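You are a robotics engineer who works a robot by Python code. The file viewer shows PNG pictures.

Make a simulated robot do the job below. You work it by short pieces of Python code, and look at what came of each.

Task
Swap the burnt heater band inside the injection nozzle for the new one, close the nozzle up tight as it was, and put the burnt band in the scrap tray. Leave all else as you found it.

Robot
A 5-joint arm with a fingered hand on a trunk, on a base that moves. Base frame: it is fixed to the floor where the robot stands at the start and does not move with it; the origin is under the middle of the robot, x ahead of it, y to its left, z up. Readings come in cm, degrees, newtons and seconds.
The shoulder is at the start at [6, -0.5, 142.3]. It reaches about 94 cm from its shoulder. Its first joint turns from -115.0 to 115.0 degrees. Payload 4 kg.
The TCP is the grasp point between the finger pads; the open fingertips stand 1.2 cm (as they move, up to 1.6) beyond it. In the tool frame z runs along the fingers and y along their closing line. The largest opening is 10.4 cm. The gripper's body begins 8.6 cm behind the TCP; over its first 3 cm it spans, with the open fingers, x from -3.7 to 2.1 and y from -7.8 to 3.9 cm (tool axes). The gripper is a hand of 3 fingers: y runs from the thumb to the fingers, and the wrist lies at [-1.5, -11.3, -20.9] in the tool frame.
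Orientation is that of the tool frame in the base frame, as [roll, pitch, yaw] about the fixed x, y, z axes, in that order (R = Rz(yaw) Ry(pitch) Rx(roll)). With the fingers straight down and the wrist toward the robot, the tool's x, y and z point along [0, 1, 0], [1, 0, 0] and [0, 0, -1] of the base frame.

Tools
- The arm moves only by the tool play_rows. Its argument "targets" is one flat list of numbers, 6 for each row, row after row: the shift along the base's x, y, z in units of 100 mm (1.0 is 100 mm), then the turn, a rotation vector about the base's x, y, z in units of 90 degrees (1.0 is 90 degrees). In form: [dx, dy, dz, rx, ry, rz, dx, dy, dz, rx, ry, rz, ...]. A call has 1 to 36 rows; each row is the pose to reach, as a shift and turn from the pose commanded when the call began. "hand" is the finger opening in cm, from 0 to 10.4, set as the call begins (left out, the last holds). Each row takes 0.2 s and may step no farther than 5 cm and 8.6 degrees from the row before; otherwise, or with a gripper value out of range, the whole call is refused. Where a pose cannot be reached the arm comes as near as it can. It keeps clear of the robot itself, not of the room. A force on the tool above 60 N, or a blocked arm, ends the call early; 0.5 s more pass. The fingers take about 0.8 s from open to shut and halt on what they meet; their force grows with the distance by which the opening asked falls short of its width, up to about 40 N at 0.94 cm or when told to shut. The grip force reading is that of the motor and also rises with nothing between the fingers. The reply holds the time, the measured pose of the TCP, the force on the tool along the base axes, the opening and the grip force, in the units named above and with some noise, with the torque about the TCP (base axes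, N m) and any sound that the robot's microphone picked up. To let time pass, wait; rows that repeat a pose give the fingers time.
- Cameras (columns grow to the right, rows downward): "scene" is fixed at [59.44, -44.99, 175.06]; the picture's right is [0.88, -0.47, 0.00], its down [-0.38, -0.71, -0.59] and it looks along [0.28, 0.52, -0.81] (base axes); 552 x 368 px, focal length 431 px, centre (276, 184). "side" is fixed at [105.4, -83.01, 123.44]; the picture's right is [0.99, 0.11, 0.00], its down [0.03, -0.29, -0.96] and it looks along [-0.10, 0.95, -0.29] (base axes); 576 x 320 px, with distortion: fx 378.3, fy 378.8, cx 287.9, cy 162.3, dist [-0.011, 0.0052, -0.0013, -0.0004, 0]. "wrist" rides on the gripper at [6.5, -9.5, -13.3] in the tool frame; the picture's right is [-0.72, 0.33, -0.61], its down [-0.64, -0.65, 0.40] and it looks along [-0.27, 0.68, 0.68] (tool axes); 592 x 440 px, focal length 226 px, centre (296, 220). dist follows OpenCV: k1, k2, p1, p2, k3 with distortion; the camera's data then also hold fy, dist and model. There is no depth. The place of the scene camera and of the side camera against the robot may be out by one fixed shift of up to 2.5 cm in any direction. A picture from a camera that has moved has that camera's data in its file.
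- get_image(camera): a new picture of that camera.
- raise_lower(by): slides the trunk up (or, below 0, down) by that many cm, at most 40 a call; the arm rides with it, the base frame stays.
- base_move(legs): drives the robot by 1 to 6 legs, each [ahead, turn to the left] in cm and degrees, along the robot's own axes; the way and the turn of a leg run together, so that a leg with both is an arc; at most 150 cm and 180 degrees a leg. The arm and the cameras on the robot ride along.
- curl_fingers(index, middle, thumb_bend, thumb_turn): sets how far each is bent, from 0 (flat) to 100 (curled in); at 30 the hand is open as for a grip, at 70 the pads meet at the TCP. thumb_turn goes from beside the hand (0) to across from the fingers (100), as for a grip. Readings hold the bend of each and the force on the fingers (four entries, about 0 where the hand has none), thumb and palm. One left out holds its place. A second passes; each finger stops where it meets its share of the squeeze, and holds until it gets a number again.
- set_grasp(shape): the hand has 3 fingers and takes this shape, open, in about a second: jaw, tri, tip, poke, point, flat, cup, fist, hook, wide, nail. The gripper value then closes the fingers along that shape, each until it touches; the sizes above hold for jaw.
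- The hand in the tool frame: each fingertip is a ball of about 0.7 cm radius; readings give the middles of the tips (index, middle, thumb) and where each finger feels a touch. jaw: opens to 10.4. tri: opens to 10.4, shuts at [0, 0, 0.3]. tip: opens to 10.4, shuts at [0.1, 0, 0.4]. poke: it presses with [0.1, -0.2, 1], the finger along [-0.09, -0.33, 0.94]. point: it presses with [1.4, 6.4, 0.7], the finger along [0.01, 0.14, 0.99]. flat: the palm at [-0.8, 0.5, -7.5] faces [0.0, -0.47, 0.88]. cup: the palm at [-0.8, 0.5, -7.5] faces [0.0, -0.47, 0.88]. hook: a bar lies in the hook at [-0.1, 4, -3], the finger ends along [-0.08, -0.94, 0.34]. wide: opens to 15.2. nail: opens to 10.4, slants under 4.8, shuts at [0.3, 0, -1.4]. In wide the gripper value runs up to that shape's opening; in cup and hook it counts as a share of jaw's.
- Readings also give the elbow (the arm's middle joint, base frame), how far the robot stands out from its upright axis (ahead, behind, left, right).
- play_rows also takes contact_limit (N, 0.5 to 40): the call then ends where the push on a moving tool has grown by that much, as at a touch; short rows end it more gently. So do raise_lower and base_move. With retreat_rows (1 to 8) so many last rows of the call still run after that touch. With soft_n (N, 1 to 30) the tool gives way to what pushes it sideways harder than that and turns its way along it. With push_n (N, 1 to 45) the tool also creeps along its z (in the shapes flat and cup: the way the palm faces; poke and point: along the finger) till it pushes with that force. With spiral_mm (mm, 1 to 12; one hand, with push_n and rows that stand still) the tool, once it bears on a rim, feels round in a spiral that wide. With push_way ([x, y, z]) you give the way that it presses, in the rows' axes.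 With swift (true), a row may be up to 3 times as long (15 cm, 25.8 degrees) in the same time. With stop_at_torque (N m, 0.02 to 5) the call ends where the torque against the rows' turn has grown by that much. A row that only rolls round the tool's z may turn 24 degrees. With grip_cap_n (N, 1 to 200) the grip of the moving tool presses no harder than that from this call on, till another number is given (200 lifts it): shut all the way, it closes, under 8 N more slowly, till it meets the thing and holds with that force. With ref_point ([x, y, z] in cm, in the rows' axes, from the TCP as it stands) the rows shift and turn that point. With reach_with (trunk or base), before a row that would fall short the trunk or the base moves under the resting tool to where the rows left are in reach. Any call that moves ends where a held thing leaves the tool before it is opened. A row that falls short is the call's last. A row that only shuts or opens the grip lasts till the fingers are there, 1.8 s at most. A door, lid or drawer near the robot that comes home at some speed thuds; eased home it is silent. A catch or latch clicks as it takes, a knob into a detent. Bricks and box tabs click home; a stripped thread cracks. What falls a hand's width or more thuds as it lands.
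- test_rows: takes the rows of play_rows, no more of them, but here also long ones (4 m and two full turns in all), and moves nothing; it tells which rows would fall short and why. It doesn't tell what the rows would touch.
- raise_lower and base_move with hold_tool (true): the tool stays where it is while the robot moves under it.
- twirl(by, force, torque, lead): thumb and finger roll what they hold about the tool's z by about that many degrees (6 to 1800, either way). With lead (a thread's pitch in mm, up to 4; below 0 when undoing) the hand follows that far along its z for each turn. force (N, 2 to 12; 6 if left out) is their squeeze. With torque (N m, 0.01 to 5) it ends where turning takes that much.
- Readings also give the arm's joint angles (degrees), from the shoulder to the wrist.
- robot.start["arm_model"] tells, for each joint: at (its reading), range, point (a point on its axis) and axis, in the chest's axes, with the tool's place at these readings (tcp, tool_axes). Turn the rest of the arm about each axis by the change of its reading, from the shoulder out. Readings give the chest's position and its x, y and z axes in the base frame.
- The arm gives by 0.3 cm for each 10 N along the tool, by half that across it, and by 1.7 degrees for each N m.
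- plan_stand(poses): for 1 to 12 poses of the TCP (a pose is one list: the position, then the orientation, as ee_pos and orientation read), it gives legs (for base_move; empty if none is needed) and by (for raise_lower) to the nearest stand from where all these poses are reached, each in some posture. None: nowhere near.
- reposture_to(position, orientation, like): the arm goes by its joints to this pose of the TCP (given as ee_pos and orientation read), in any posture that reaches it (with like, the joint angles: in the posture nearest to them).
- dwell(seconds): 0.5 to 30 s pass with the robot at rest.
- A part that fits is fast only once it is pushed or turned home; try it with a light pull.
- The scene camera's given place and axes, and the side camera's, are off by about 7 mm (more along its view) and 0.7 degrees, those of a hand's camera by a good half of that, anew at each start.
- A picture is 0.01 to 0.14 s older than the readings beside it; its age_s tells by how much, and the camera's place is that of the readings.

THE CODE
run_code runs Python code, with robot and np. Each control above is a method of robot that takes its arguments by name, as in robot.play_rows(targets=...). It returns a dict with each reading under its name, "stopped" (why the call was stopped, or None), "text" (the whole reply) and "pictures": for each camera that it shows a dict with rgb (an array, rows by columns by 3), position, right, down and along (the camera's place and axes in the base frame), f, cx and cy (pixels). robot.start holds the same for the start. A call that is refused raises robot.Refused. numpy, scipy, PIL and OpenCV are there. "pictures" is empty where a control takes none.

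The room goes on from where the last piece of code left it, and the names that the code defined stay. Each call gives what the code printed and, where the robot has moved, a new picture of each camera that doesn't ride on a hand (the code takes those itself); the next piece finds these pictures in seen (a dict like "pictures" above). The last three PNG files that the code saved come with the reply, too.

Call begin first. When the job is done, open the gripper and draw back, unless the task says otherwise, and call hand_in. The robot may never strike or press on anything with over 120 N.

Request:
begin()

```text
The code runs in /workdir/runs/start0.
t: 0.0
ee_pos: [34.98, 2.93, 75.33]
orientation: [123.0, -5.4, 93.5]
contact_force: [0.5, -0.2, -0.3]
ft_torque: [-0.01, 0.01, -0.01]
finger_gap: 10.38
grasp_force: 0.0
shape: jaw
bend: [30.0, 30.0, 30.0, 97.0]
finger forces: [0.0, 0.1, 0.0, 0.0, 0.1, 0.1]
fingertips: [[0.59, 5.73, 0.26], [-1.12, 5.88, 0.41], [0.06, -5.91, 0.27]]
joint angles: [-3.1, 148.4, 0.0, 52.6, 0.0, -115.1, 5.4]
elbow: [20.5, 0.29, 111.63]
trunk travel left (down, up): [-93.6, 5.4]
robot x, y, heading: [-0.37, -0.55, 0.1]
stands out: [39.6, 28.6, 32.6, 32.6]
chest position: [0.04, -0.37, 142.26]
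chest axes: [[1.0, 0.0006, 0.0], [-0.0006, 1.0, -0.0001], [0.0, 0.0001, 1.0]]
at 0 s; pictures: scene, side
```

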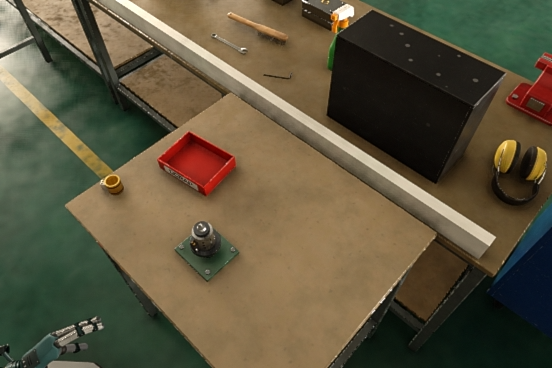

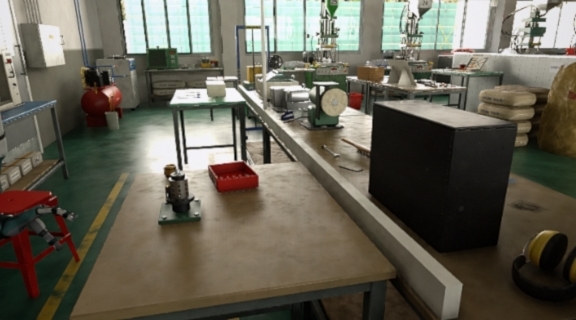

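```python
from PIL import Image
import cv2, json
print(robot.start.keys())
print(robot.start['arm_model'])
for k,v in robot.start['pictures'].items():
    print(k,{a:b for a,b in v.items() if a!='rgb'})
def crop(p,box,s,name):
    im=Image.fromarray(p['rgb']).crop(box); im=im.resize((im.width*s,im.height*s),Image.LANCZOS); im.save(name)
P=robot.start['pictures']
crop(P['scene'],(80,120,260,300),5,'a.png')
crop(P['side'],(140,145,280,235),7,'b.png')
w=robot.get_image(camera='wrist')
print(w['text'])
print(w.keys())
Image.fromarray(w['pictures']['wrist']['rgb']).save('c.png')
```

```text
dict_keys(['stopped', 'text', 't', 'ee_pos', 'orientation', 'contact_force', 'ft_torque', 'finger_gap', 'grasp_force', 'shape', 'bend', 'finger forces', 'fingertips', 'joint angles', 'elbow', 'trunk travel left (down, up)', 'robot x, y, heading', 'stands out', 'chest position', 'chest axes', 'pictures', 'arm_model'])
{'at': [-3.07, 148.42, 0.0, 52.59, 0.0, -115.13, 5.41], 'range': [[-112.0, 112.0], [-18.0, 155.0], [0.0, 0.0], [2.0, 147.0], [0.0, 0.0], [-115.0, 115.0], [-172.0, 172.0]], 'point': [[6.0, -0.01, -9.99], [6.0, -0.01, 0.01], [11.32, 0.27, -8.67], [20.57, 0.77, -30.86], [19.99, 0.74, -42.79], [11.36, 0.28, -65.31], [18.33, 0.65, -64.8]], 'axis': [[0.0, 0.0001, -1.0], [-0.0535, 0.9986, 0.0001], [0.0, 0.0, 0.0], [-0.0535, 0.9986, 0.0001], [0.0, 0.0, 0.0], [-0.0535, 0.9986, 0.0001], [0.996, 0.0533, 0.0718]], 'slides': [False, False, False, False, False, False, False], 'tcp': [34.94, 3.38, -66.98], 'tool_axes': [[-0.06, 0.9938, 0.0941], [0.5464, -0.0462, 0.8362], [0.8354, 0.1016, -0.5402]]}
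scene {'position': array([ 59.44, -44.99, 175.06]), 'right': array([ 0.8833, -0.4689,  0.    ]), 'down': array([-0.3778, -0.7116, -0.5923]), 'along': array([ 0.2777,  0.5232, -0.8057]), 'f': 431.0, 'cx': 276.0, 'cy': 184.0, 'age_s': 0.016}
wrist {'position': array([18.42,  8.46, 75.19]), 'right': array([-0.2931, -0.7916,  0.5361]), 'down': array([ 0.019 , -0.5655, -0.8246]), 'along': array([ 0.9559, -0.2315,  0.1807]), 'f': 225.7, 'cx': 296.0, 'cy': 220.0, 'age_s': 0.042}
side {'position': array([105.4 , -83.01, 123.44]), 'right': array([0.994 , 0.1091, 0.    ]), 'down': array([ 0.0316, -0.288 , -0.9571]), 'along': array([-0.1044,  0.9514, -0.2898]), 'f': 378.3, 'cx': 287.9, 'cy': 162.3, 'fy': 378.8, 'dist': array([-0.011 ,  0.0052, -0.0013, -0.0004,  0.    ]), 'model': 'radial', 'age_s': 0.037}
taken
dict_keys(['stopped', 'text', 'taken', 'pictures'])
at 0 s; pictures: a.png, b.png, c.png
```

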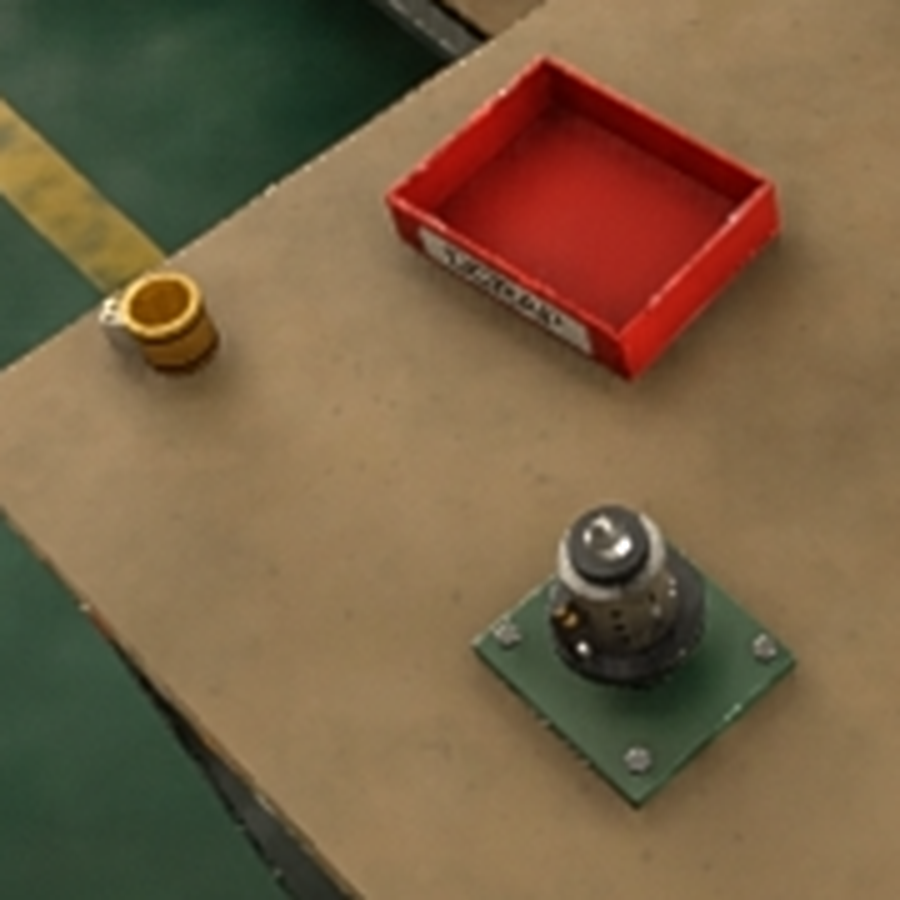

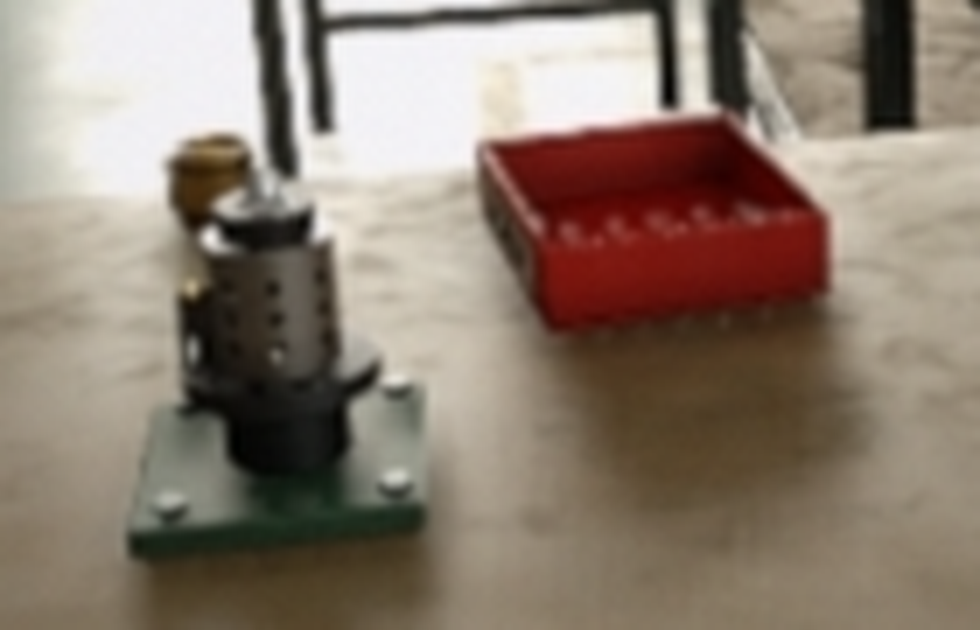

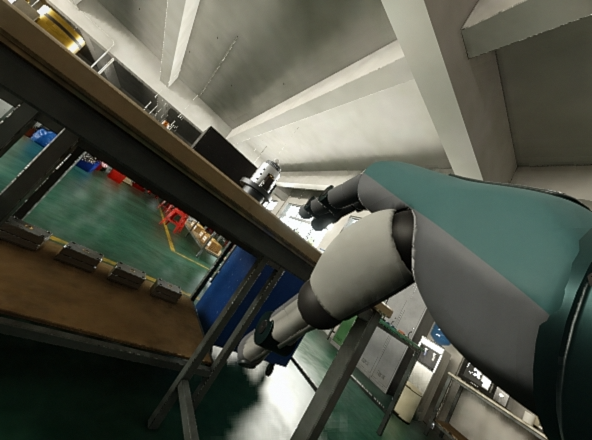

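```python
from scipy.spatial.transform import Rotation as Rot
def ray(p,u,v):
    x=(u-p['cx'])/p['f']; y=(v-p['cy'])/p.get('fy',p['f'])
    if 'dist' in p:
        K=np.array([[p['f'],0,p['cx']],[0,p['fy'],p['cy']],[0,0,1]])
        x,y=cv2.undistortPoints(np.array([[[u,v]]],float),K,np.array(p['dist']))[0,0]
    d=x*np.array(p['right'])+y*np.array(p['down'])+np.array(p['along'])
    return np.array(p['position']),d/np.linalg.norm(d)
def tri(*obs):
    A=np.zeros((3,3));b=np.zeros(3);rs=[]
    for p,u,v in obs:
        o,d=ray(p,u,v);M=np.eye(3)-np.outer(d,d);A+=M;b+=M@o;rs.append((o,M))
    X=np.linalg.solve(A,b)
    return X.round(2),[round(float(np.linalg.norm(M@(X-o))),2) for o,M in rs]
def onz(p,u,v,z):
    o,d=ray(p,u,v);return (o+d*(z-o[2])/d[2]).round(2)
def proj(p,X):
    d=np.array(X)-p['position'];z=d@p['along']
    return np.array([p['cx']+p['f']*(d@p['right'])/z,p['cy']+p.get('fy',p['f'])*(d@p['down'])/z])
S=lambda x,y:(P['scene'],80+x/5,120+y/5)
D=lambda x,y:(P['side'],140+x/7,145+y/7)
print('tip',tri(S(603,522),D(258,172)))
print('bolt',tri(S(637,760),D(170,503)))
print('bolt',tri(S(765,648),D(396,482)))
print('band',tri(S(163,300),D(212,150)))
print('tray',tri(S(620,337),D(541,238)),tri(S(773,183),D(828,213)),tri(S(545,58),D(720,110)),tri(S(390,198),D(482,148)))
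print('traybottom',tri(S(632,378),D(553,332)))
print('table',tri((P['scene'],437,234),(P['side'],397,270)),tri((P['scene'],229,93),(P['side'],303,163)))
for uv in [(65,205),(229,93),(437,234),(212,367),(333,367)]: print(onz(P['scene'],*uv,85))
```

```text
tip (array([67.41,  5.59, 93.75]), [0.38, 0.38])
bolt (array([65.27, -0.12, 82.95]), [0.17, 0.17])
bolt (array([72.83,  2.28, 83.09]), [0.2, 0.2])
band (array([53.03, 33.99, 85.27]), [0.51, 0.51])
tray (array([73.18, 20.15, 86.26]), [0.22, 0.22]) (array([84.42, 26.14, 85.79]), [0.24, 0.24]) (array([76.63, 39.86, 86.32]), [0.43, 0.43]) (array([65.86, 35.17, 85.35]), [0.28, 0.28])
traybottom (array([73.38, 20.59, 81.86]), [0.26, 0.26])
table (array([119.51, -16.72,  81.99]), [0.04, 0.04]) (array([95.8 , 55.33, 81.04]), [0.28, 0.28])
[40.76 32.5  85.  ]
[93.99 50.88 85.  ]
[117.51 -17.65  85.  ]
[ 58.26 -20.23  85.  ]
[ 79.38 -31.44  85.  ]
at 0 s; pictures: none, as the robot has not moved
```

```python
from scipy.optimize import least_squares
AM=robot.start['arm_model']; JI=[0,1,3,5,6]
at=np.array(AM['at']); 
st=dict(robot.start)
def Rof(o): return Rot.from_euler('xyz',o,degrees=True).as_matrix()
def fk_chest(q):
    p=np.array(AM['tcp'],float);R=np.array(AM['tool_axes']).T
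    for k in range(4,-1,-1):
        j=JI[k];a=np.array(AM['axis'][j]);a=a/np.linalg.norm(a)
        M=Rot.from_rotvec(a*np.radians(q[k]-at[j])).as_matrix();c=np.array(AM['point'][j])
        p=c+M@(p-c);R=M@R
    return p,R
def fk(q,s=None):
    s=s or st
    C=np.array(s['chest axes']).T;p,R=fk_chest(q)
    return np.array(s['chest position'])+C@p,C@R
lo=np.array([AM['range'][j][0] for j in JI]);hi=np.array([AM['range'][j][1] for j in JI])
def curq(): return np.array(st['joint angles'])[JI]
def ik(pos,zdir=(0,0,-1),q0=None,s=None):
    zdir=np.array(zdir,float);zdir/=np.linalg.norm(zdir)
    if q0 is None:q0=np.array([0,80,60,-60,0.])
    def f(q):
        p,R=fk(q,s);return np.r_[p-pos,30*(R[:,2]-zdir)]
    r=least_squares(f,np.clip(q0,lo+.01,hi-.01),bounds=(lo,hi))
    return r.x,fk(r.x,s)[1],np.linalg.norm(r.fun)
print(fk(curq()),Rof(st['orientation']))
for p in [(35,3,95),(40,3,105),(50,5,105),(67.5,5.5,105),(67.5,5.5,86),(53,34,84),(75,30,88)]:
    q,R,e=ik(np.array(p));print(p,q.round(1),Rot.from_matrix(R).as_euler('xyz',degrees=True).round(1),round(e,2))
```

```text
(array([34.99242088,  3.03971533, 75.27455085]), array([[-0.06107235,  0.54673453,  0.83510357],
       [ 0.99376042, -0.04534798,  0.10236992],
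       [ 0.09382965,  0.83602806, -0.54051309]])) [[-0.0607776   0.54844148  0.83397723]
 [ 0.99370504 -0.04552924  0.10235907]
 [ 0.09410831  0.83494852 -0.54222191]]
(35, 3, 95) [ -3.7  74.3 138.2 -69.5   0. ] [-180.     0.    93.7] 0.0
(40, 3, 105) [ -3.1  50.2 145.  -52.3   0. ] [-180.     0.    93.2] 0.0
(50, 5, 105) [ -5.   49.9 128.8 -35.7   0. ] [-180.    0.   95.] 0.0
(67.5, 5.5, 105) [ -4.   60.   93.6 -10.6   0. ] [-180.     0.    94.1] 0.0
(67.5, 5.5, 86) [ -4.   89.9  68.6 -15.6   0. ] [-180.     0.    94.1] 0.0
(53, 34, 84) [-34.7  90.7  74.1 -21.7   0. ] [-180.     0.   124.7] 0.0
(75, 30, 88) [-22.6 111.7  12.3  17.4   0.2] [ 1.784e+02 -1.000e-01  1.124e+02] 2.16
at 0 s; pictures: none, as the robot has not moved
```

```python
def upd(r,show=True):
    global st
    st={**st,**{k:v for k,v in r.items() if k not in('pictures',)}}
    if show: print({k:r.get(k) for k in ['stopped','t','ee_pos','orientation','contact_force','ft_torque','finger_gap','grasp_force']})
    return r
def pos(): return np.array(st['ee_pos'],float)
def ori(): return Rof(st['orientation'])
def rows_to(target,zdir=(0,0,-1),step=3.0,astep=6,hold=0):
    p0=pos();R0=ori();z0=R0[:,2];target=np.array(target,float)
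    zdir=np.array(zdir,float);zdir/=np.linalg.norm(zdir)
    q=curq()
    qe,Re,e=ik(target,zdir,q)
    if e>0.3: print('IK err',e,qe)
    ang=np.degrees(Rot.from_matrix(Re@R0.T).magnitude())
    n=int(max(1,np.ceil(np.linalg.norm(target-p0)/step),np.ceil(ang/astep)))
    rows=[]
    for i in range(1,n+1):
        t=i/n;p=p0+t*(target-p0);z=z0*(1-t)+zdir*t
        q,R,e=ik(p,z,q)
        rows.append(np.r_[(p-p0)/10,Rot.from_matrix(R@R0.T).as_rotvec()/(np.pi/2)])
    rows+= [rows[-1]]*hold
    return [float(x) for x in np.concatenate(rows)]
def go(target,zdir=(0,0,-1),step=3.0,astep=6,hold=0,show=True,**kw):
    return upd(robot.play_rows(targets=rows_to(target,zdir,step,astep,hold),**kw),show)
def snap(cam='wrist',name=None,s=2):
    p=robot.get_image(camera=cam)['pictures'][cam]
    if name:
        im=Image.fromarray(p['rgb']);im.resize((im.width*s,im.height*s),Image.LANCZOS).save(name)
    return p
r=go((35,3,92),(0.5,0.05,-0.85))
print(r['text'])
r=go((42,3,104))
r=go((60,5,104))
W1=snap('wrist','a.png')
```

```text
{'stopped': None, 't': 0.3, 'ee_pos': [35.0, 2.93, 75.34], 'orientation': [122.9, -5.4, 93.5], 'contact_force': [0.5, 0.1, 0.9], 'ft_torque': [0.03, -0.01, -0.02], 'finger_gap': 10.38, 'grasp_force': 0.0}
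t: 0.3
ee_pos: [35.0, 2.93, 75.34]
orientation: [122.9, -5.4, 93.5]
contact_force: [0.5, 0.1, 0.9]
ft_torque: [0.03, -0.01, -0.02]
finger_gap: 10.38
grasp_force: 0.0
shape: jaw
bend: [30.0, 30.0, 30.0, 97.0]
finger forces: [0.0, 0.0, 0.0, 0.1, 0.0, 0.0]
fingertips: [[0.59, 5.73, 0.26], [-1.12, 5.88, 0.41], [0.06, -5.91, 0.27]]
joint angles: [-3.1, 148.4, 0.0, 52.6, 0.0, -115.1, 5.4]
elbow: [20.5, 0.29, 111.63]
out of reach, approached as far as the arm can: row 1 (row 1: joint 4 at its end (1 is at the shoulder); short by 2.7 cm and 6.0 degrees)
joints allow a turn about the tool's z of: [0.0, 0.0]
trunk travel left (down, up): [-93.6, 5.4]
robot x, y, heading: [-0.37, -0.55, 0.1]
stands out: [39.6, 28.6, 32.6, 32.6]
chest position: [0.04, -0.37, 142.26]
chest axes: [[1.0, 0.0006, 0.0], [-0.0006, 1.0, -0.0001], [0.0, 0.0001, 1.0]]
{'stopped': None, 't': 0.7, 'ee_pos': [35.01, 2.85, 75.43], 'orientation': [123.2, -5.6, 93.3], 'contact_force': [0.2, -0.3, -0.1], 'ft_torque': [0.0, 0.0, 0.01], 'finger_gap': 10.38, 'grasp_force': 0.1}
{'stopped': None, 't': 1.4, 'ee_pos': [35.86, 3.06, 75.97], 'orientation': [125.2, -5.6, 93.2], 'contact_force': [-0.3, 0.3, -0.5], 'ft_torque': [-0.01, 0.02, 0.04], 'finger_gap': 10.38, 'grasp_force': 0.1}
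at 1 s; pictures: scene, side, a.png
```

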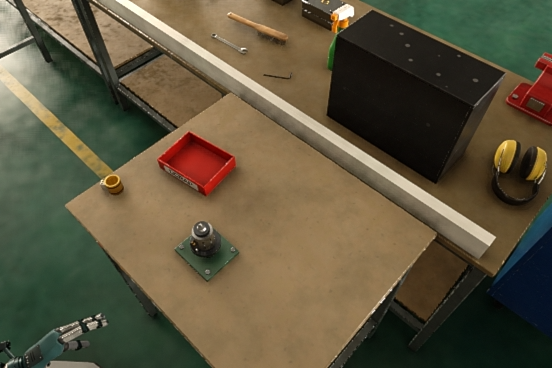

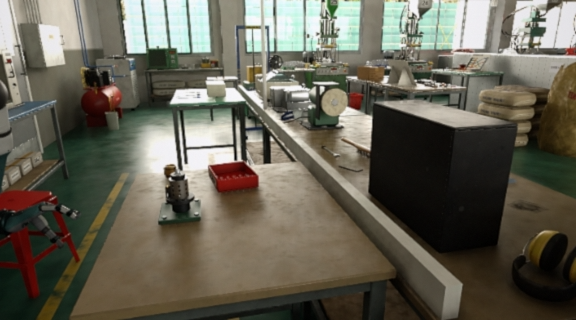

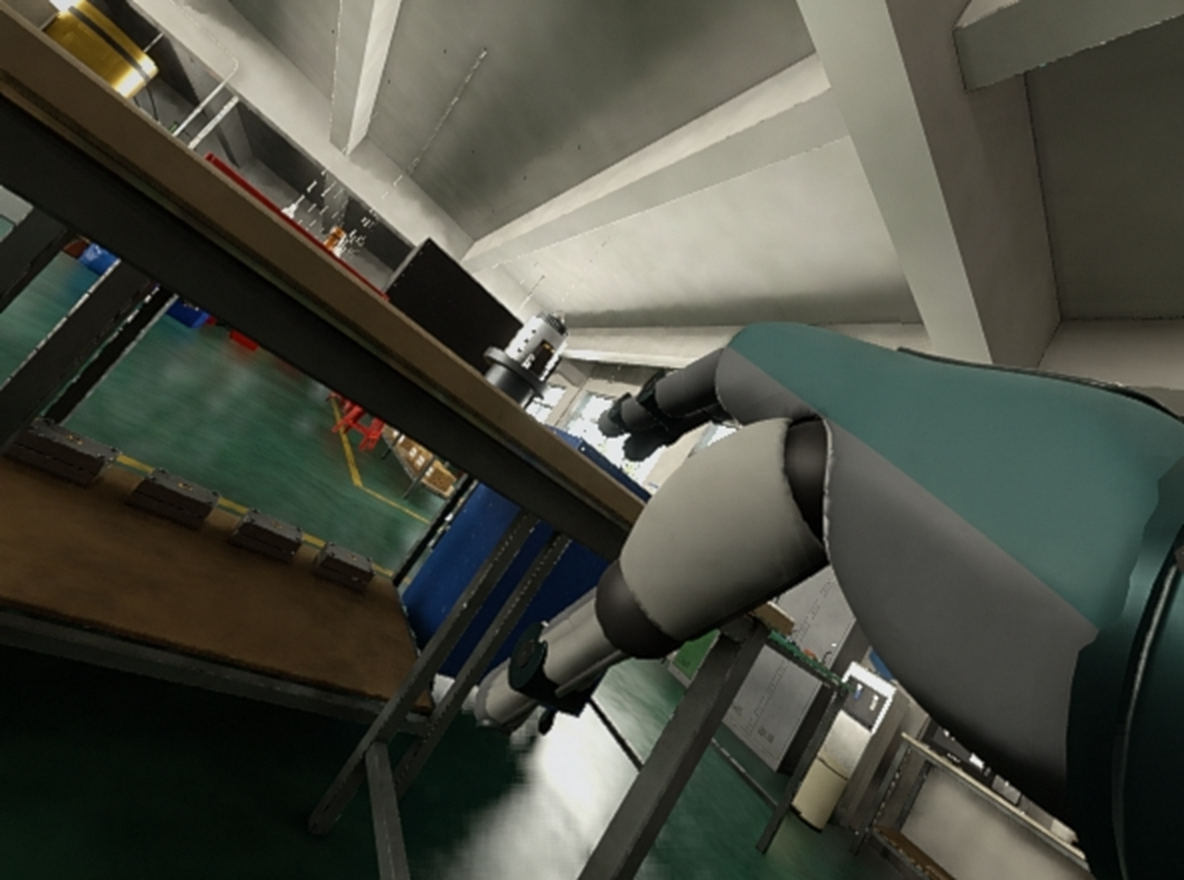

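```python
def rows_joint(qe,n):
    q0=curq();p0,R0=fk(q0);rows=[];path=[]
    for i in range(1,n+1):
        p,R=fk(q0+(qe-q0)*i/n);path.append(p.round(1))
        rows.append(np.r_[(p-p0)/10,Rot.from_matrix(R@R0.T).as_rotvec()/(np.pi/2)])
    return [float(x) for x in np.concatenate(rows)],path
qe,R,e=ik(np.array([36,3,98.]));print(qe,curq())
rows,path=rows_joint(qe,14);print(np.array(path))
print(robot.test_rows(targets=rows)['text'])
```

```text
[-3.55528418e+00  6.76802662e+01  1.41478707e+02 -6.61415090e+01
  4.52434745e-03] [  -3.   144.    59.4 -115.1    5.6]
[[38.   3.2 76.1]
 [40.   3.3 76.6]
 [41.7  3.3 77.4]
 [43.   3.4 78.3]
 [44.   3.5 79.6]
 [44.6  3.5 81. ]
 [44.9  3.5 82.7]
 [44.7  3.5 84.5]
 [44.2  3.5 86.5]
 [43.3  3.5 88.6]
 [42.1  3.4 90.9]
 [40.4  3.3 93.2]
 [38.4  3.2 95.6]
 [36.   3.  98. ]]
every row is in reach
fingertips at the last pose, as now bent (base frame): [[41.8, 4.0, 97.8], [42.0, 2.3, 97.6], [30.1, 2.6, 97.8]]
at 1 s; pictures: scene, side
```

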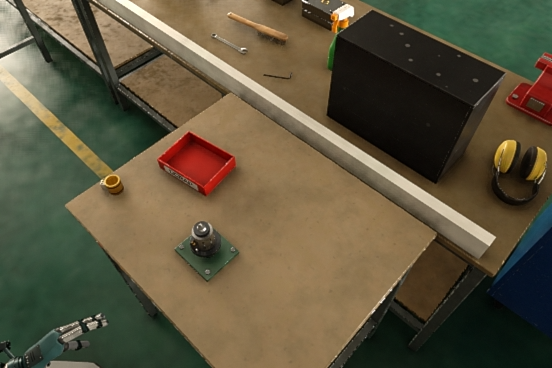

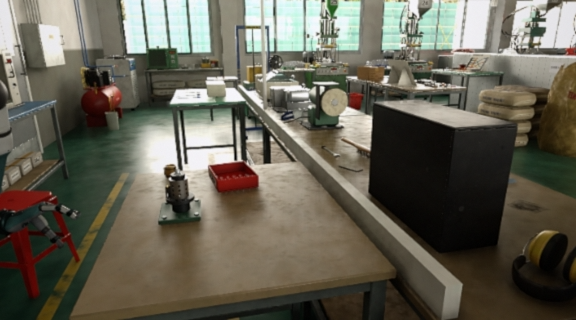

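```python
def rows_qs(qs):
    p0,R0=fk(curq());rows=[]
    for q in qs:
        p,R=fk(q);rows.append(np.r_[(p-p0)/10,Rot.from_matrix(R@R0.T).as_rotvec()/(np.pi/2)])
    return [float(x) for x in np.concatenate(rows)]
q=curq();qs=[];N=16
for i in range(1,N+1):
    t=i/N;z=76+22*t;q5=-114+48*t**2;q6=5.6*(1-t)
    f=lambda x:(fk([-3.2,x[0],x[1],q5,q6])[0]-[36,3,z])[[0,2]]
    x=least_squares(f,q[1:3]).x;q=np.array([-3.2,x[0],x[1],q5,q6]);qs.append(q)
    print(q.round(1),fk(q)[0].round(1),fk(q)[1][:,2].round(2))
rows=rows_qs(qs);t=robot.test_rows(targets=rows)['text'];print(t)
if t.startswith('every row'):
    r=upd(robot.play_rows(targets=rows));print(r['text'])
```

```text
[  -3.2  134.4   75.6 -113.8    5.2] [36.   3.1 77.4] [ 0.72  0.1  -0.68]
[  -3.2  129.3   84.  -113.2    4.9] [36.   3.1 78.8] [ 0.68  0.09 -0.73]
[  -3.2  124.7   91.1 -112.3    4.6] [36.   3.1 80.1] [ 0.63  0.08 -0.77]
[  -3.2  120.4   97.4 -111.     4.2] [36.   3.1 81.5] [ 0.59  0.08 -0.81]
[  -3.2  116.2  103.2 -109.3    3.8] [36.   3.  82.9] [ 0.54  0.07 -0.84]
[  -3.2  112.   108.5 -107.2    3.5] [36.   3.  84.3] [ 0.49  0.06 -0.87]
[  -3.2  107.9  113.4 -104.8    3.2] [36.   3.  85.6] [ 0.45  0.06 -0.89]
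[  -3.2  103.7  117.9 -102.     2.8] [36.  3. 87.] [ 0.4   0.05 -0.92]
[ -3.2  99.4 122.1 -98.8   2.4] [36.   3.  88.4] [ 0.35  0.05 -0.94]
[ -3.2  95.1 125.9 -95.2   2.1] [36.   2.9 89.8] [ 0.3   0.04 -0.95]
[ -3.2  90.7 129.3 -91.3   1.8] [36.   2.9 91.1] [ 0.25  0.03 -0.97]
[ -3.2  86.2 132.4 -87.    1.4] [36.   2.9 92.5] [ 0.2   0.03 -0.98]
[ -3.2  81.7 135.2 -82.3   1. ] [36.   2.9 93.9] [ 0.15  0.02 -0.99]
[ -3.2  77.  137.7 -77.2   0.7] [36.   2.9 95.2] [ 0.1   0.01 -1.  ]
[ -3.2  72.4 139.7 -71.8   0.4] [36.   2.8 96.6] [ 0.05  0.01 -1.  ]
[ -3.2  67.6 141.5 -66.    0. ] [36.   2.8 98. ] [-0. -0. -1.]
every row is in reach
fingertips at the last pose, as now bent (base frame): [[41.8, 3.8, 97.7], [42.0, 2.1, 97.6], [30.1, 2.5, 97.8]]
{'stopped': None, 't': 5.0, 'ee_pos': [36.0, 2.85, 98.03], 'orientation': [179.9, -0.1, 93.3], 'contact_force': [-0.6, 0.6, 0.3], 'ft_torque': [-0.02, 0.0, 0.0], 'finger_gap': 10.36, 'grasp_force': 0.0}
t: 5.0
ee_pos: [36.0, 2.85, 98.03]
orientation: [179.9, -0.1, 93.3]
contact_force: [-0.6, 0.6, 0.3]
ft_torque: [-0.02, 0.0, 0.0]
finger_gap: 10.36
grasp_force: 0.0
shape: jaw
bend: [30.0, 30.0, 30.0, 97.0]
finger forces: [0.1, 0.0, 0.0, 0.0, 0.1, 0.1]
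fingertips: [[0.59, 5.73, 0.26], [-1.12, 5.88, 0.41], [0.06, -5.91, 0.27]]
joint angles: [-3.4, 67.6, 0.0, 141.6, 0.0, -66.3, 0.2]
elbow: [38.89, 1.41, 151.77]
joints allow a turn about the tool's z of: [0.0, 0.0]
trunk travel left (down, up): [-93.6, 5.4]
robot x, y, heading: [-0.37, -0.55, 0.1]
stands out: [45.8, 28.6, 32.6, 32.6]
chest position: [0.04, -0.39, 142.25]
chest axes: [[1.0, 0.0006, 0.0], [-0.0006, 1.0, 0.0], [0.0, 0.0, 1.0]]
at 5 s; pictures: scene, side
```

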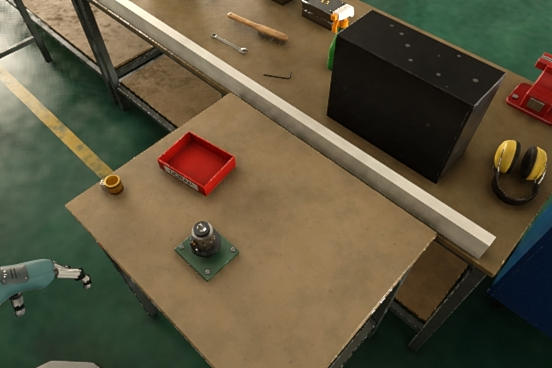

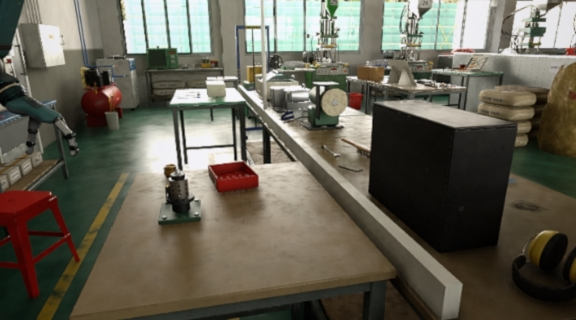

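```python
def go(target,zdir=(0,0,-1),step=3.0,astep=6,hold=0,show=True,tol=0.6,**kw):
    r=upd(robot.play_rows(targets=rows_to(target,zdir,step,astep,hold),**kw),show)
    for l in r['text'].split('\n'):
        if 'reach' in l or 'sound' in l or 'hear' in l: print(l)
    if 'contact_limit' not in kw and 'push_n' not in kw and (r['stopped'] or np.linalg.norm(pos()-target)>tol):
        print(r['text']);raise RuntimeError('move fell short')
    return r
go((50,4,99))
W1=snap('wrist','a.png')
go((64,5,98))
W2=snap('wrist','b.png')
```

```text
{'stopped': None, 't': 6.6, 'ee_pos': [49.9, 3.83, 98.87], 'orientation': [179.8, 0.1, 93.8], 'contact_force': [0.2, 0.0, 0.1], 'ft_torque': [0.01, -0.01, 0.01], 'finger_gap': 10.36, 'grasp_force': 0.1}
{'stopped': None, 't': 8.0, 'ee_pos': [64.1, 5.14, 98.12], 'orientation': [-179.8, 0.0, 94.0], 'contact_force': [-0.6, -0.1, -1.5], 'ft_torque': [-0.02, 0.01, 0.01], 'finger_gap': 10.36, 'grasp_force': 0.1}
at 8 s; pictures: scene, side, a.png, b.png
```

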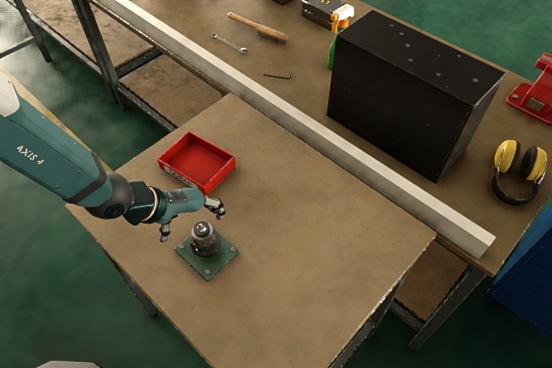

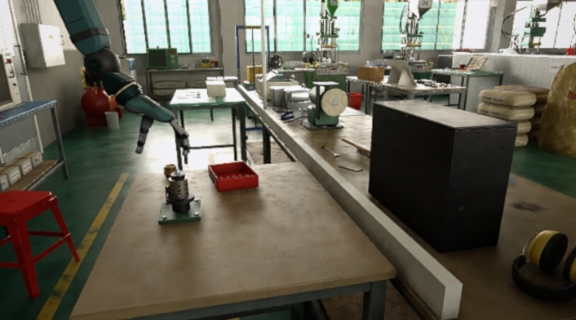

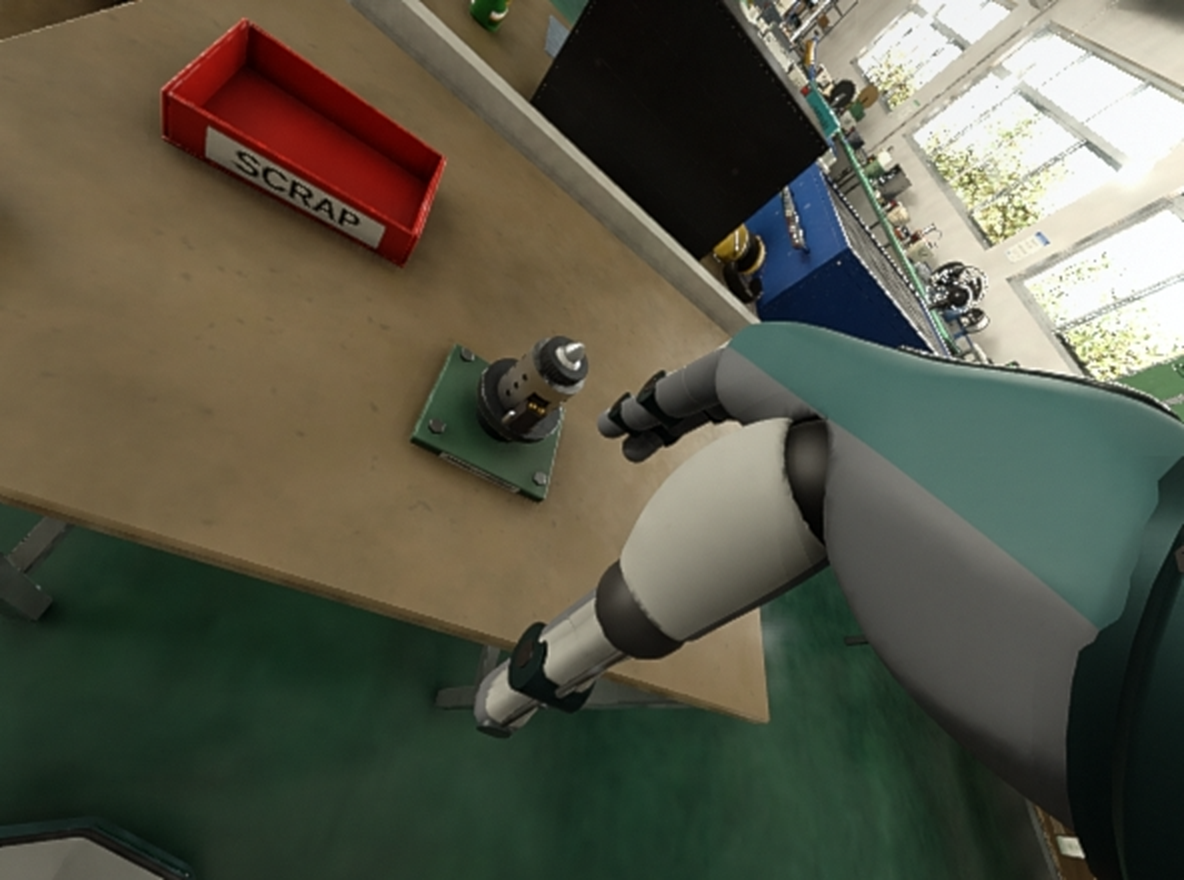

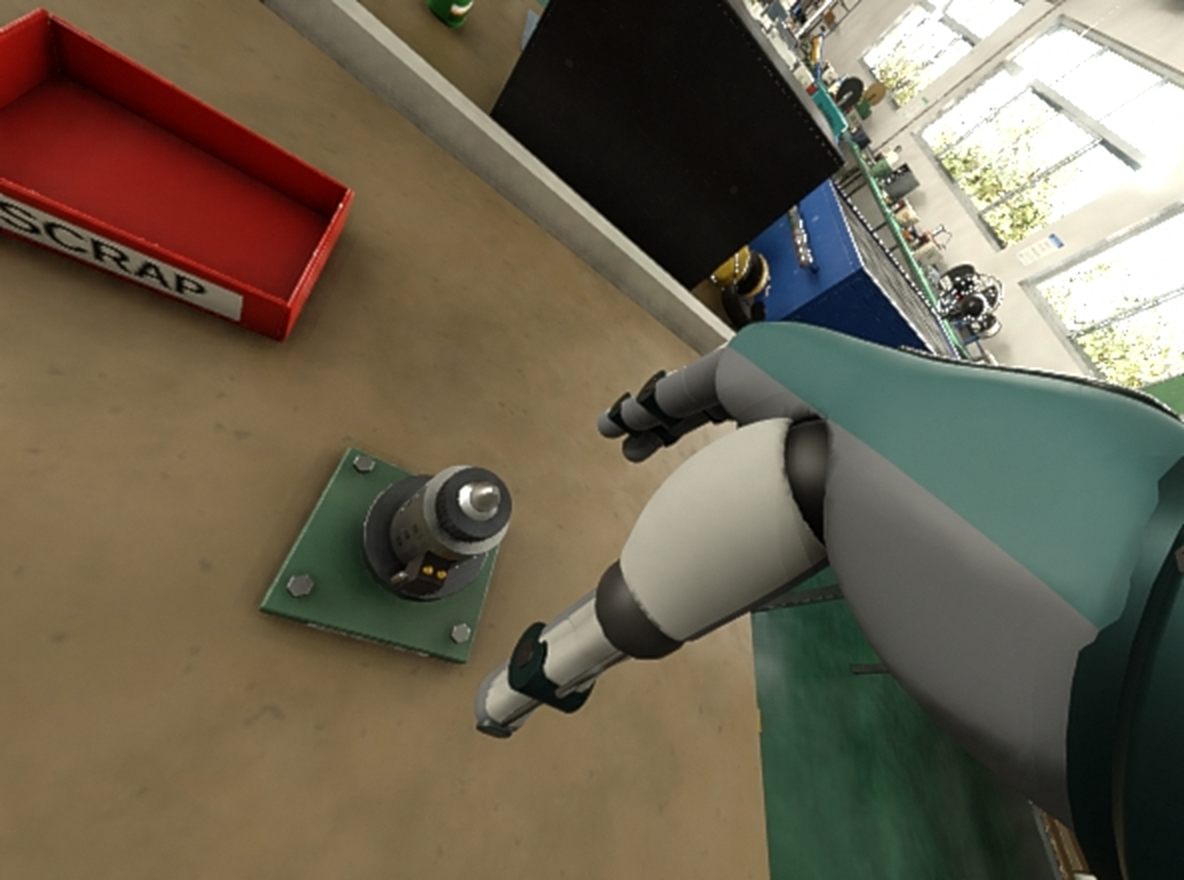

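```python
def upview(p,X,half=7,size=800,name=None,f=None):
    # re-project as an upright camera looking at X
    o=np.array(p['position']);a=np.array(X,float)-o;dist=np.linalg.norm(a);a/=dist
    r=np.cross(a,[0,0,1]);r/=np.linalg.norm(r);d=np.cross(a,r)
    f=size/2*dist/half
    Rn=np.array([r,d,a]);Ro=np.array([p['right'],p['down'],p['along']])
    Kn=np.array([[f,0,size/2],[0,f,size/2],[0,0,1]]);Ko=np.array([[p['f'],0,p['cx']-.5],[0,p.get('fy',p['f']),p['cy']-.5],[0,0,1]])
    H=Ko@Ro@Rn.T@np.linalg.inv(Kn)
    im=cv2.warpPerspective(np.ascontiguousarray(p['rgb']),H,(size,size),flags=cv2.INTER_CUBIC|cv2.WARP_INVERSE_MAP)
    im=(255*(im/255.)**0.75).astype(np.uint8)
    if name:Image.fromarray(im).save(name)
    return dict(rgb=im,position=o,right=r,down=d,along=a,f=f,cx=size/2,cy=size/2)
N=np.array([67.5,5.5,88])
U2=upview(W2,N,8,900,'a.png')
go((64,-6,98));go((64,-6,88))
W3=snap();U3=upview(W3,N,8,900,'b.png')
go((54,-4,86.5))
W4=snap();U4=upview(W4,N-[0,0,2],8,900,'c.png')
```

```text
{'stopped': None, 't': 9.5, 'ee_pos': [63.96, -6.04, 98.0], 'orientation': [179.8, -0.1, 82.8], 'contact_force': [-0.4, -0.5, -0.1], 'ft_torque': [0.02, 0.01, 0.01], 'finger_gap': 10.36, 'grasp_force': 0.2}
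{'stopped': None, 't': 10.7, 'ee_pos': [64.17, -5.9, 88.05], 'orientation': [179.9, -0.2, 82.8], 'contact_force': [0.2, 0.8, 0.0], 'ft_torque': [0.01, -0.03, -0.01], 'finger_gap': 10.36, 'grasp_force': 0.1}
{'stopped': None, 't': 11.8, 'ee_pos': [53.8, -4.09, 86.54], 'orientation': [179.9, 0.2, 84.2], 'contact_force': [-0.2, -0.9, 0.0], 'ft_torque': [0.0, -0.03, 0.02], 'finger_gap': 10.36, 'grasp_force': 0.0}
at 12 s; pictures: scene, side, a.png, b.png, c.png
```

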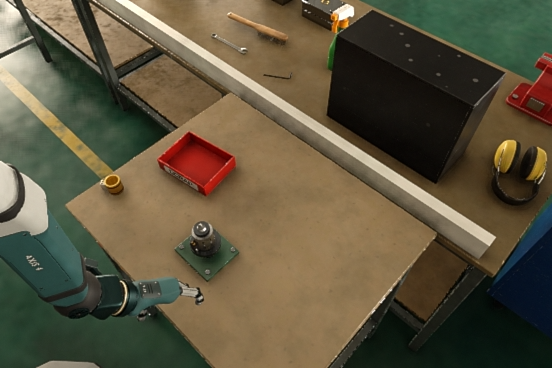

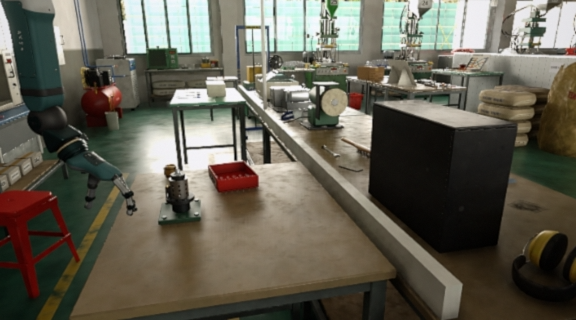

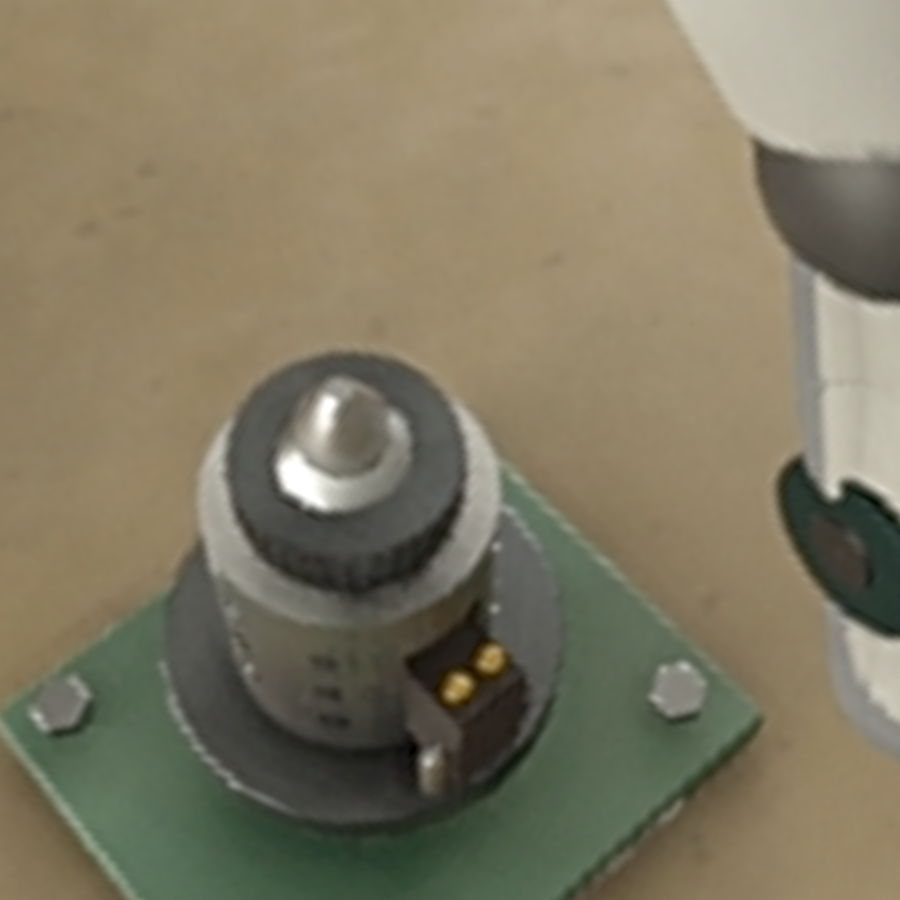

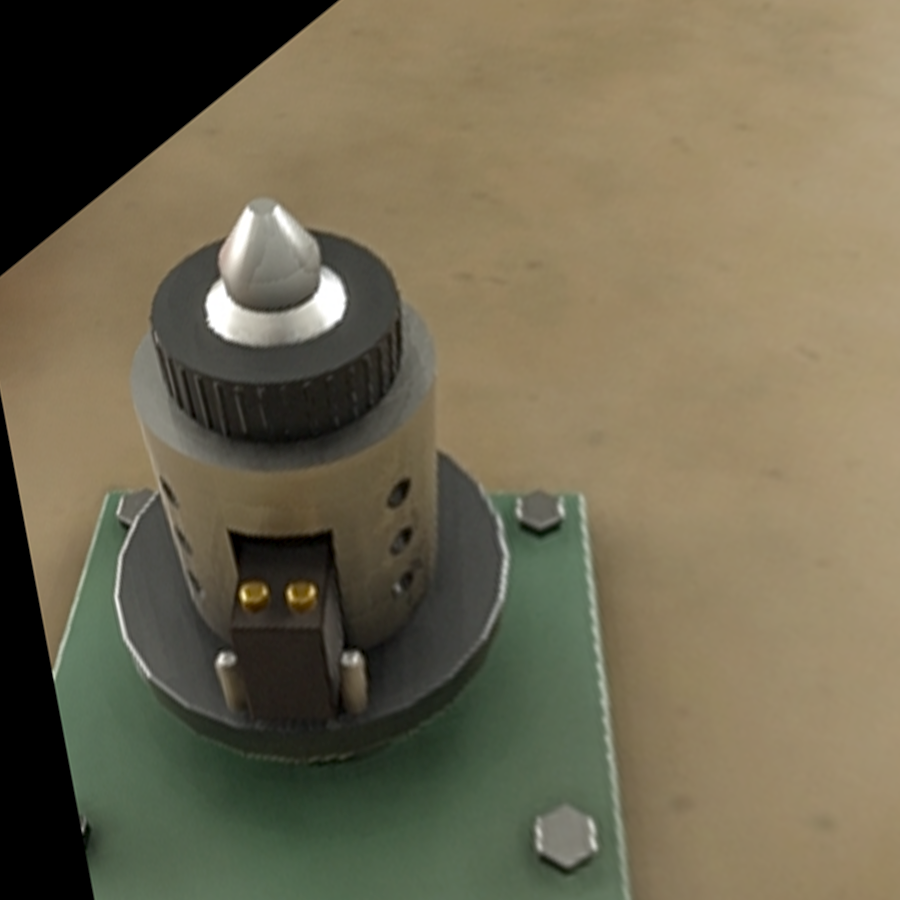

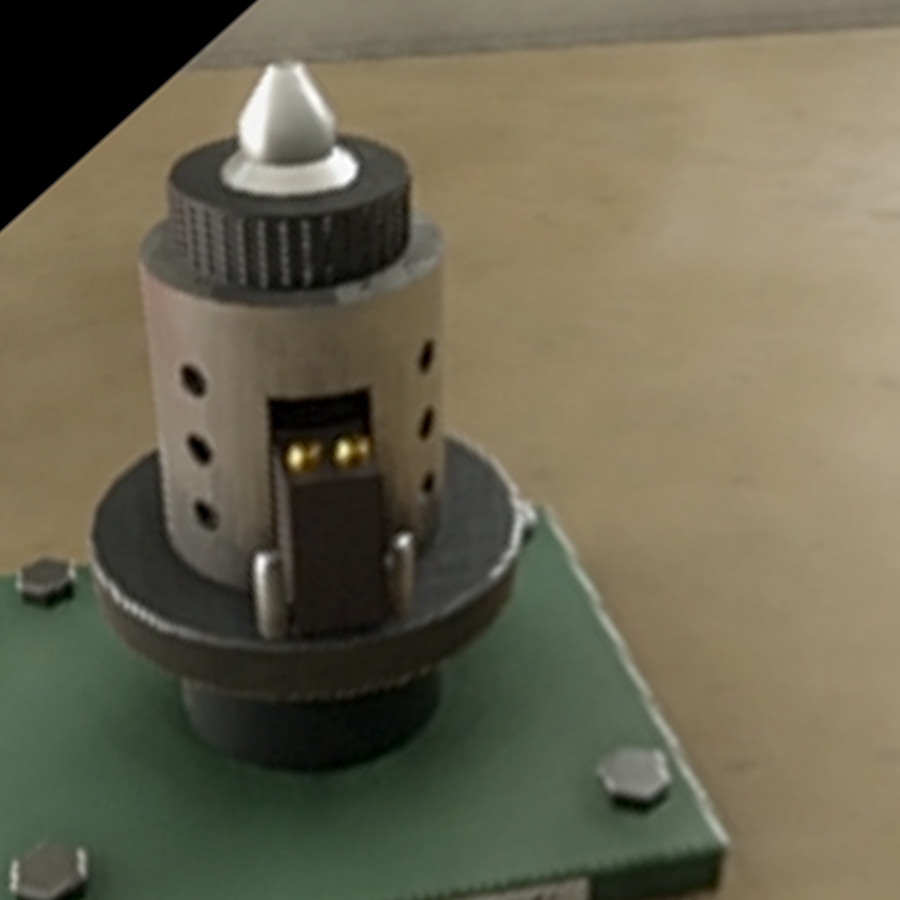

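```python
print('tip',tri((U2,343,385),(U3,262,205),(U4,286,66)))
print('goldL',tri((U2,457,688),(U3,254,596),(U4,302,456)))
print('goldR',tri((U2,490,660),(U3,301,596),(U4,350,451)))
print('pinL',tri((U2,430,752),(U3,226,658),(U4,265,556)))
print('pinR',tri((U3,351,657),(U4,404,538)))
print('boltFR',tri((U2,678,688),(U3,566,834),(U4,634,771)))
print('boltFL',tri((U2,61,703),(U4,49,866)))
print('cornerFR',tri((U2,762,716),(U4,727,848)))
print('slotTL',tri((U3,229,530),(U4,268,398)),'slotTR',tri((U3,333,530),(U4,371,388)))
print('blockTL',tri((U3,232,628),(U4,287,479),(U2,461,731)),'blockTR',tri((U3,322,627),(U4,381,472),(U2,527,681)))
print('blockBL',tri((U3,250,718),(U4,295,634)))
upview(W4,(63.5,5.5,82.5),6,900,'a.png');
```

```text
tip (array([66.14,  7.75, 93.34]), [0.05, 0.12, 0.08])
goldL (array([63.18,  7.22, 88.45]), [0.07, 0.09, 0.04])
goldR (array([63.42,  6.55, 88.44]), [0.06, 0.09, 0.05])
pinL (array([62.9 ,  7.82, 86.83]), [0.06, 0.08, 0.04])
pinR (array([63.7 ,  5.9 , 86.72]), [0.04, 0.04])
boltFR (array([63.88,  2.01, 82.06]), [0.08, 0.09, 0.03])
boltFL (array([73.29, 15.86, 69.46]), [1.36, 1.36])
cornerFR (array([62.77,  0.52, 81.52]), [0.01, 0.01])
slotTL (array([64.  ,  7.91, 88.9 ]), [0.02, 0.02]) slotTR (array([64.58,  6.44, 88.82]), [0.0, 0.0])
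blockTL (array([62.58,  7.36, 88.37]), [0.13, 0.02, 0.13]) blockTR (array([62.97,  6.07, 88.36]), [0.16, 0.02, 0.14])
blockBL (array([62.73,  7.46, 85.49]), [0.02, 0.02])
at 12 s; pictures: a.png
```

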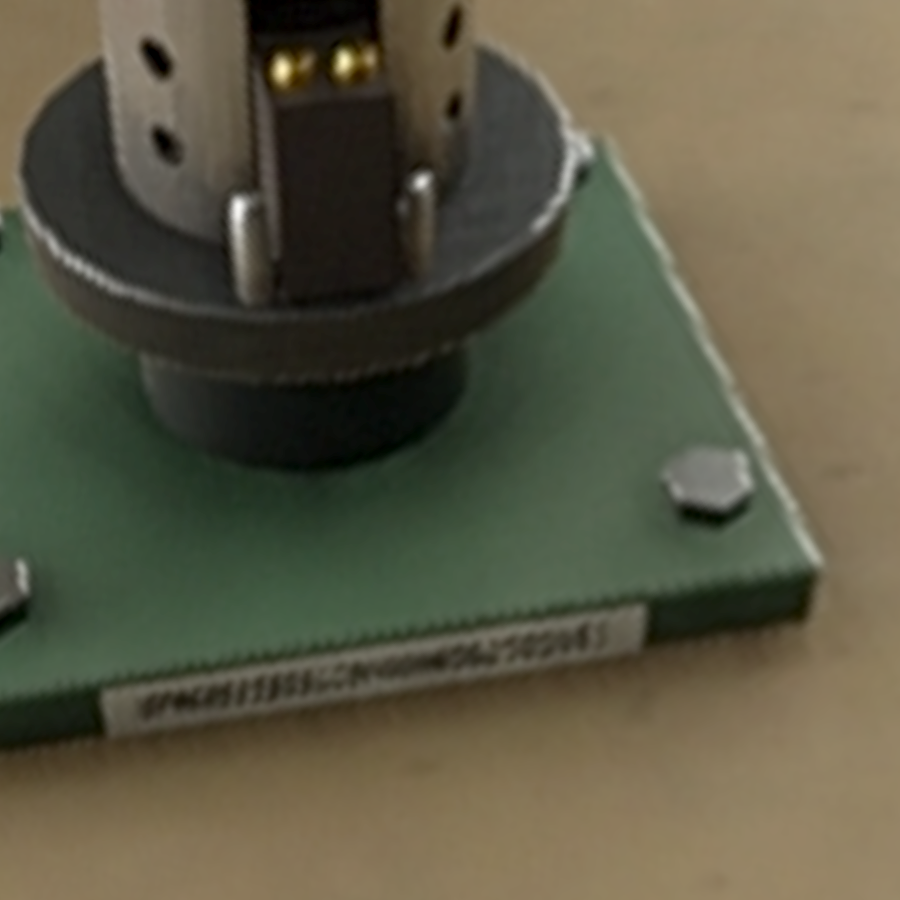

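```python
go((52,-2,98));go((50,20,98));go((52,24,88))
B=np.array([51.7,36,83])
W5=snap();U5=upview(W5,B,6,900,'a.png')
go((52,26,94));go((51,35,93))
W6=snap();U6=upview(W6,B,6,900,'b.png')
go((43,36,90))
W7=snap();U7=upview(W7,B,6,900,'c.png')
```

```text
{'stopped': None, 't': 13.1, 'ee_pos': [52.01, -2.06, 97.97], 'orientation': [180.0, -0.1, 86.0], 'contact_force': [-0.8, -0.1, -0.1], 'ft_torque': [-0.01, 0.01, 0.01], 'finger_gap': 10.36, 'grasp_force': 0.0}
{'stopped': None, 't': 15.0, 'ee_pos': [50.22, 20.05, 97.95], 'orientation': [-179.7, 0.4, 113.5], 'contact_force': [0.0, -0.6, 1.0], 'ft_torque': [0.0, -0.03, 0.01], 'finger_gap': 10.36, 'grasp_force': 0.1}
{'stopped': None, 't': 16.3, 'ee_pos': [51.81, 24.12, 87.99], 'orientation': [-179.9, -0.5, 115.8], 'contact_force': [-0.2, -0.8, -0.2], 'ft_torque': [-0.03, -0.02, 0.01], 'finger_gap': 10.36, 'grasp_force': 0.2}
{'stopped': None, 't': 17.4, 'ee_pos': [52.13, 25.91, 94.09], 'orientation': [179.8, 0.1, 118.2], 'contact_force': [2.0, -0.4, 1.0], 'ft_torque': [0.01, 0.0, -0.04], 'finger_gap': 10.36, 'grasp_force': 0.2}
{'stopped': None, 't': 18.5, 'ee_pos': [50.84, 35.2, 92.77], 'orientation': [-179.8, 0.1, 127.0], 'contact_force': [-0.4, 0.2, -0.2], 'ft_torque': [-0.02, -0.01, -0.02], 'finger_gap': 10.36, 'grasp_force': 0.1}
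{'stopped': None, 't': 20.1, 'ee_pos': [43.16, 36.07, 90.3], 'orientation': [-179.9, -0.1, 132.7], 'contact_force': [0.4, -0.7, -0.2], 'ft_torque': [-0.02, 0.01, 0.02], 'finger_gap': 10.36, 'grasp_force': 0.0}
at 20 s; pictures: scene, side, a.png, b.png, c.png
```

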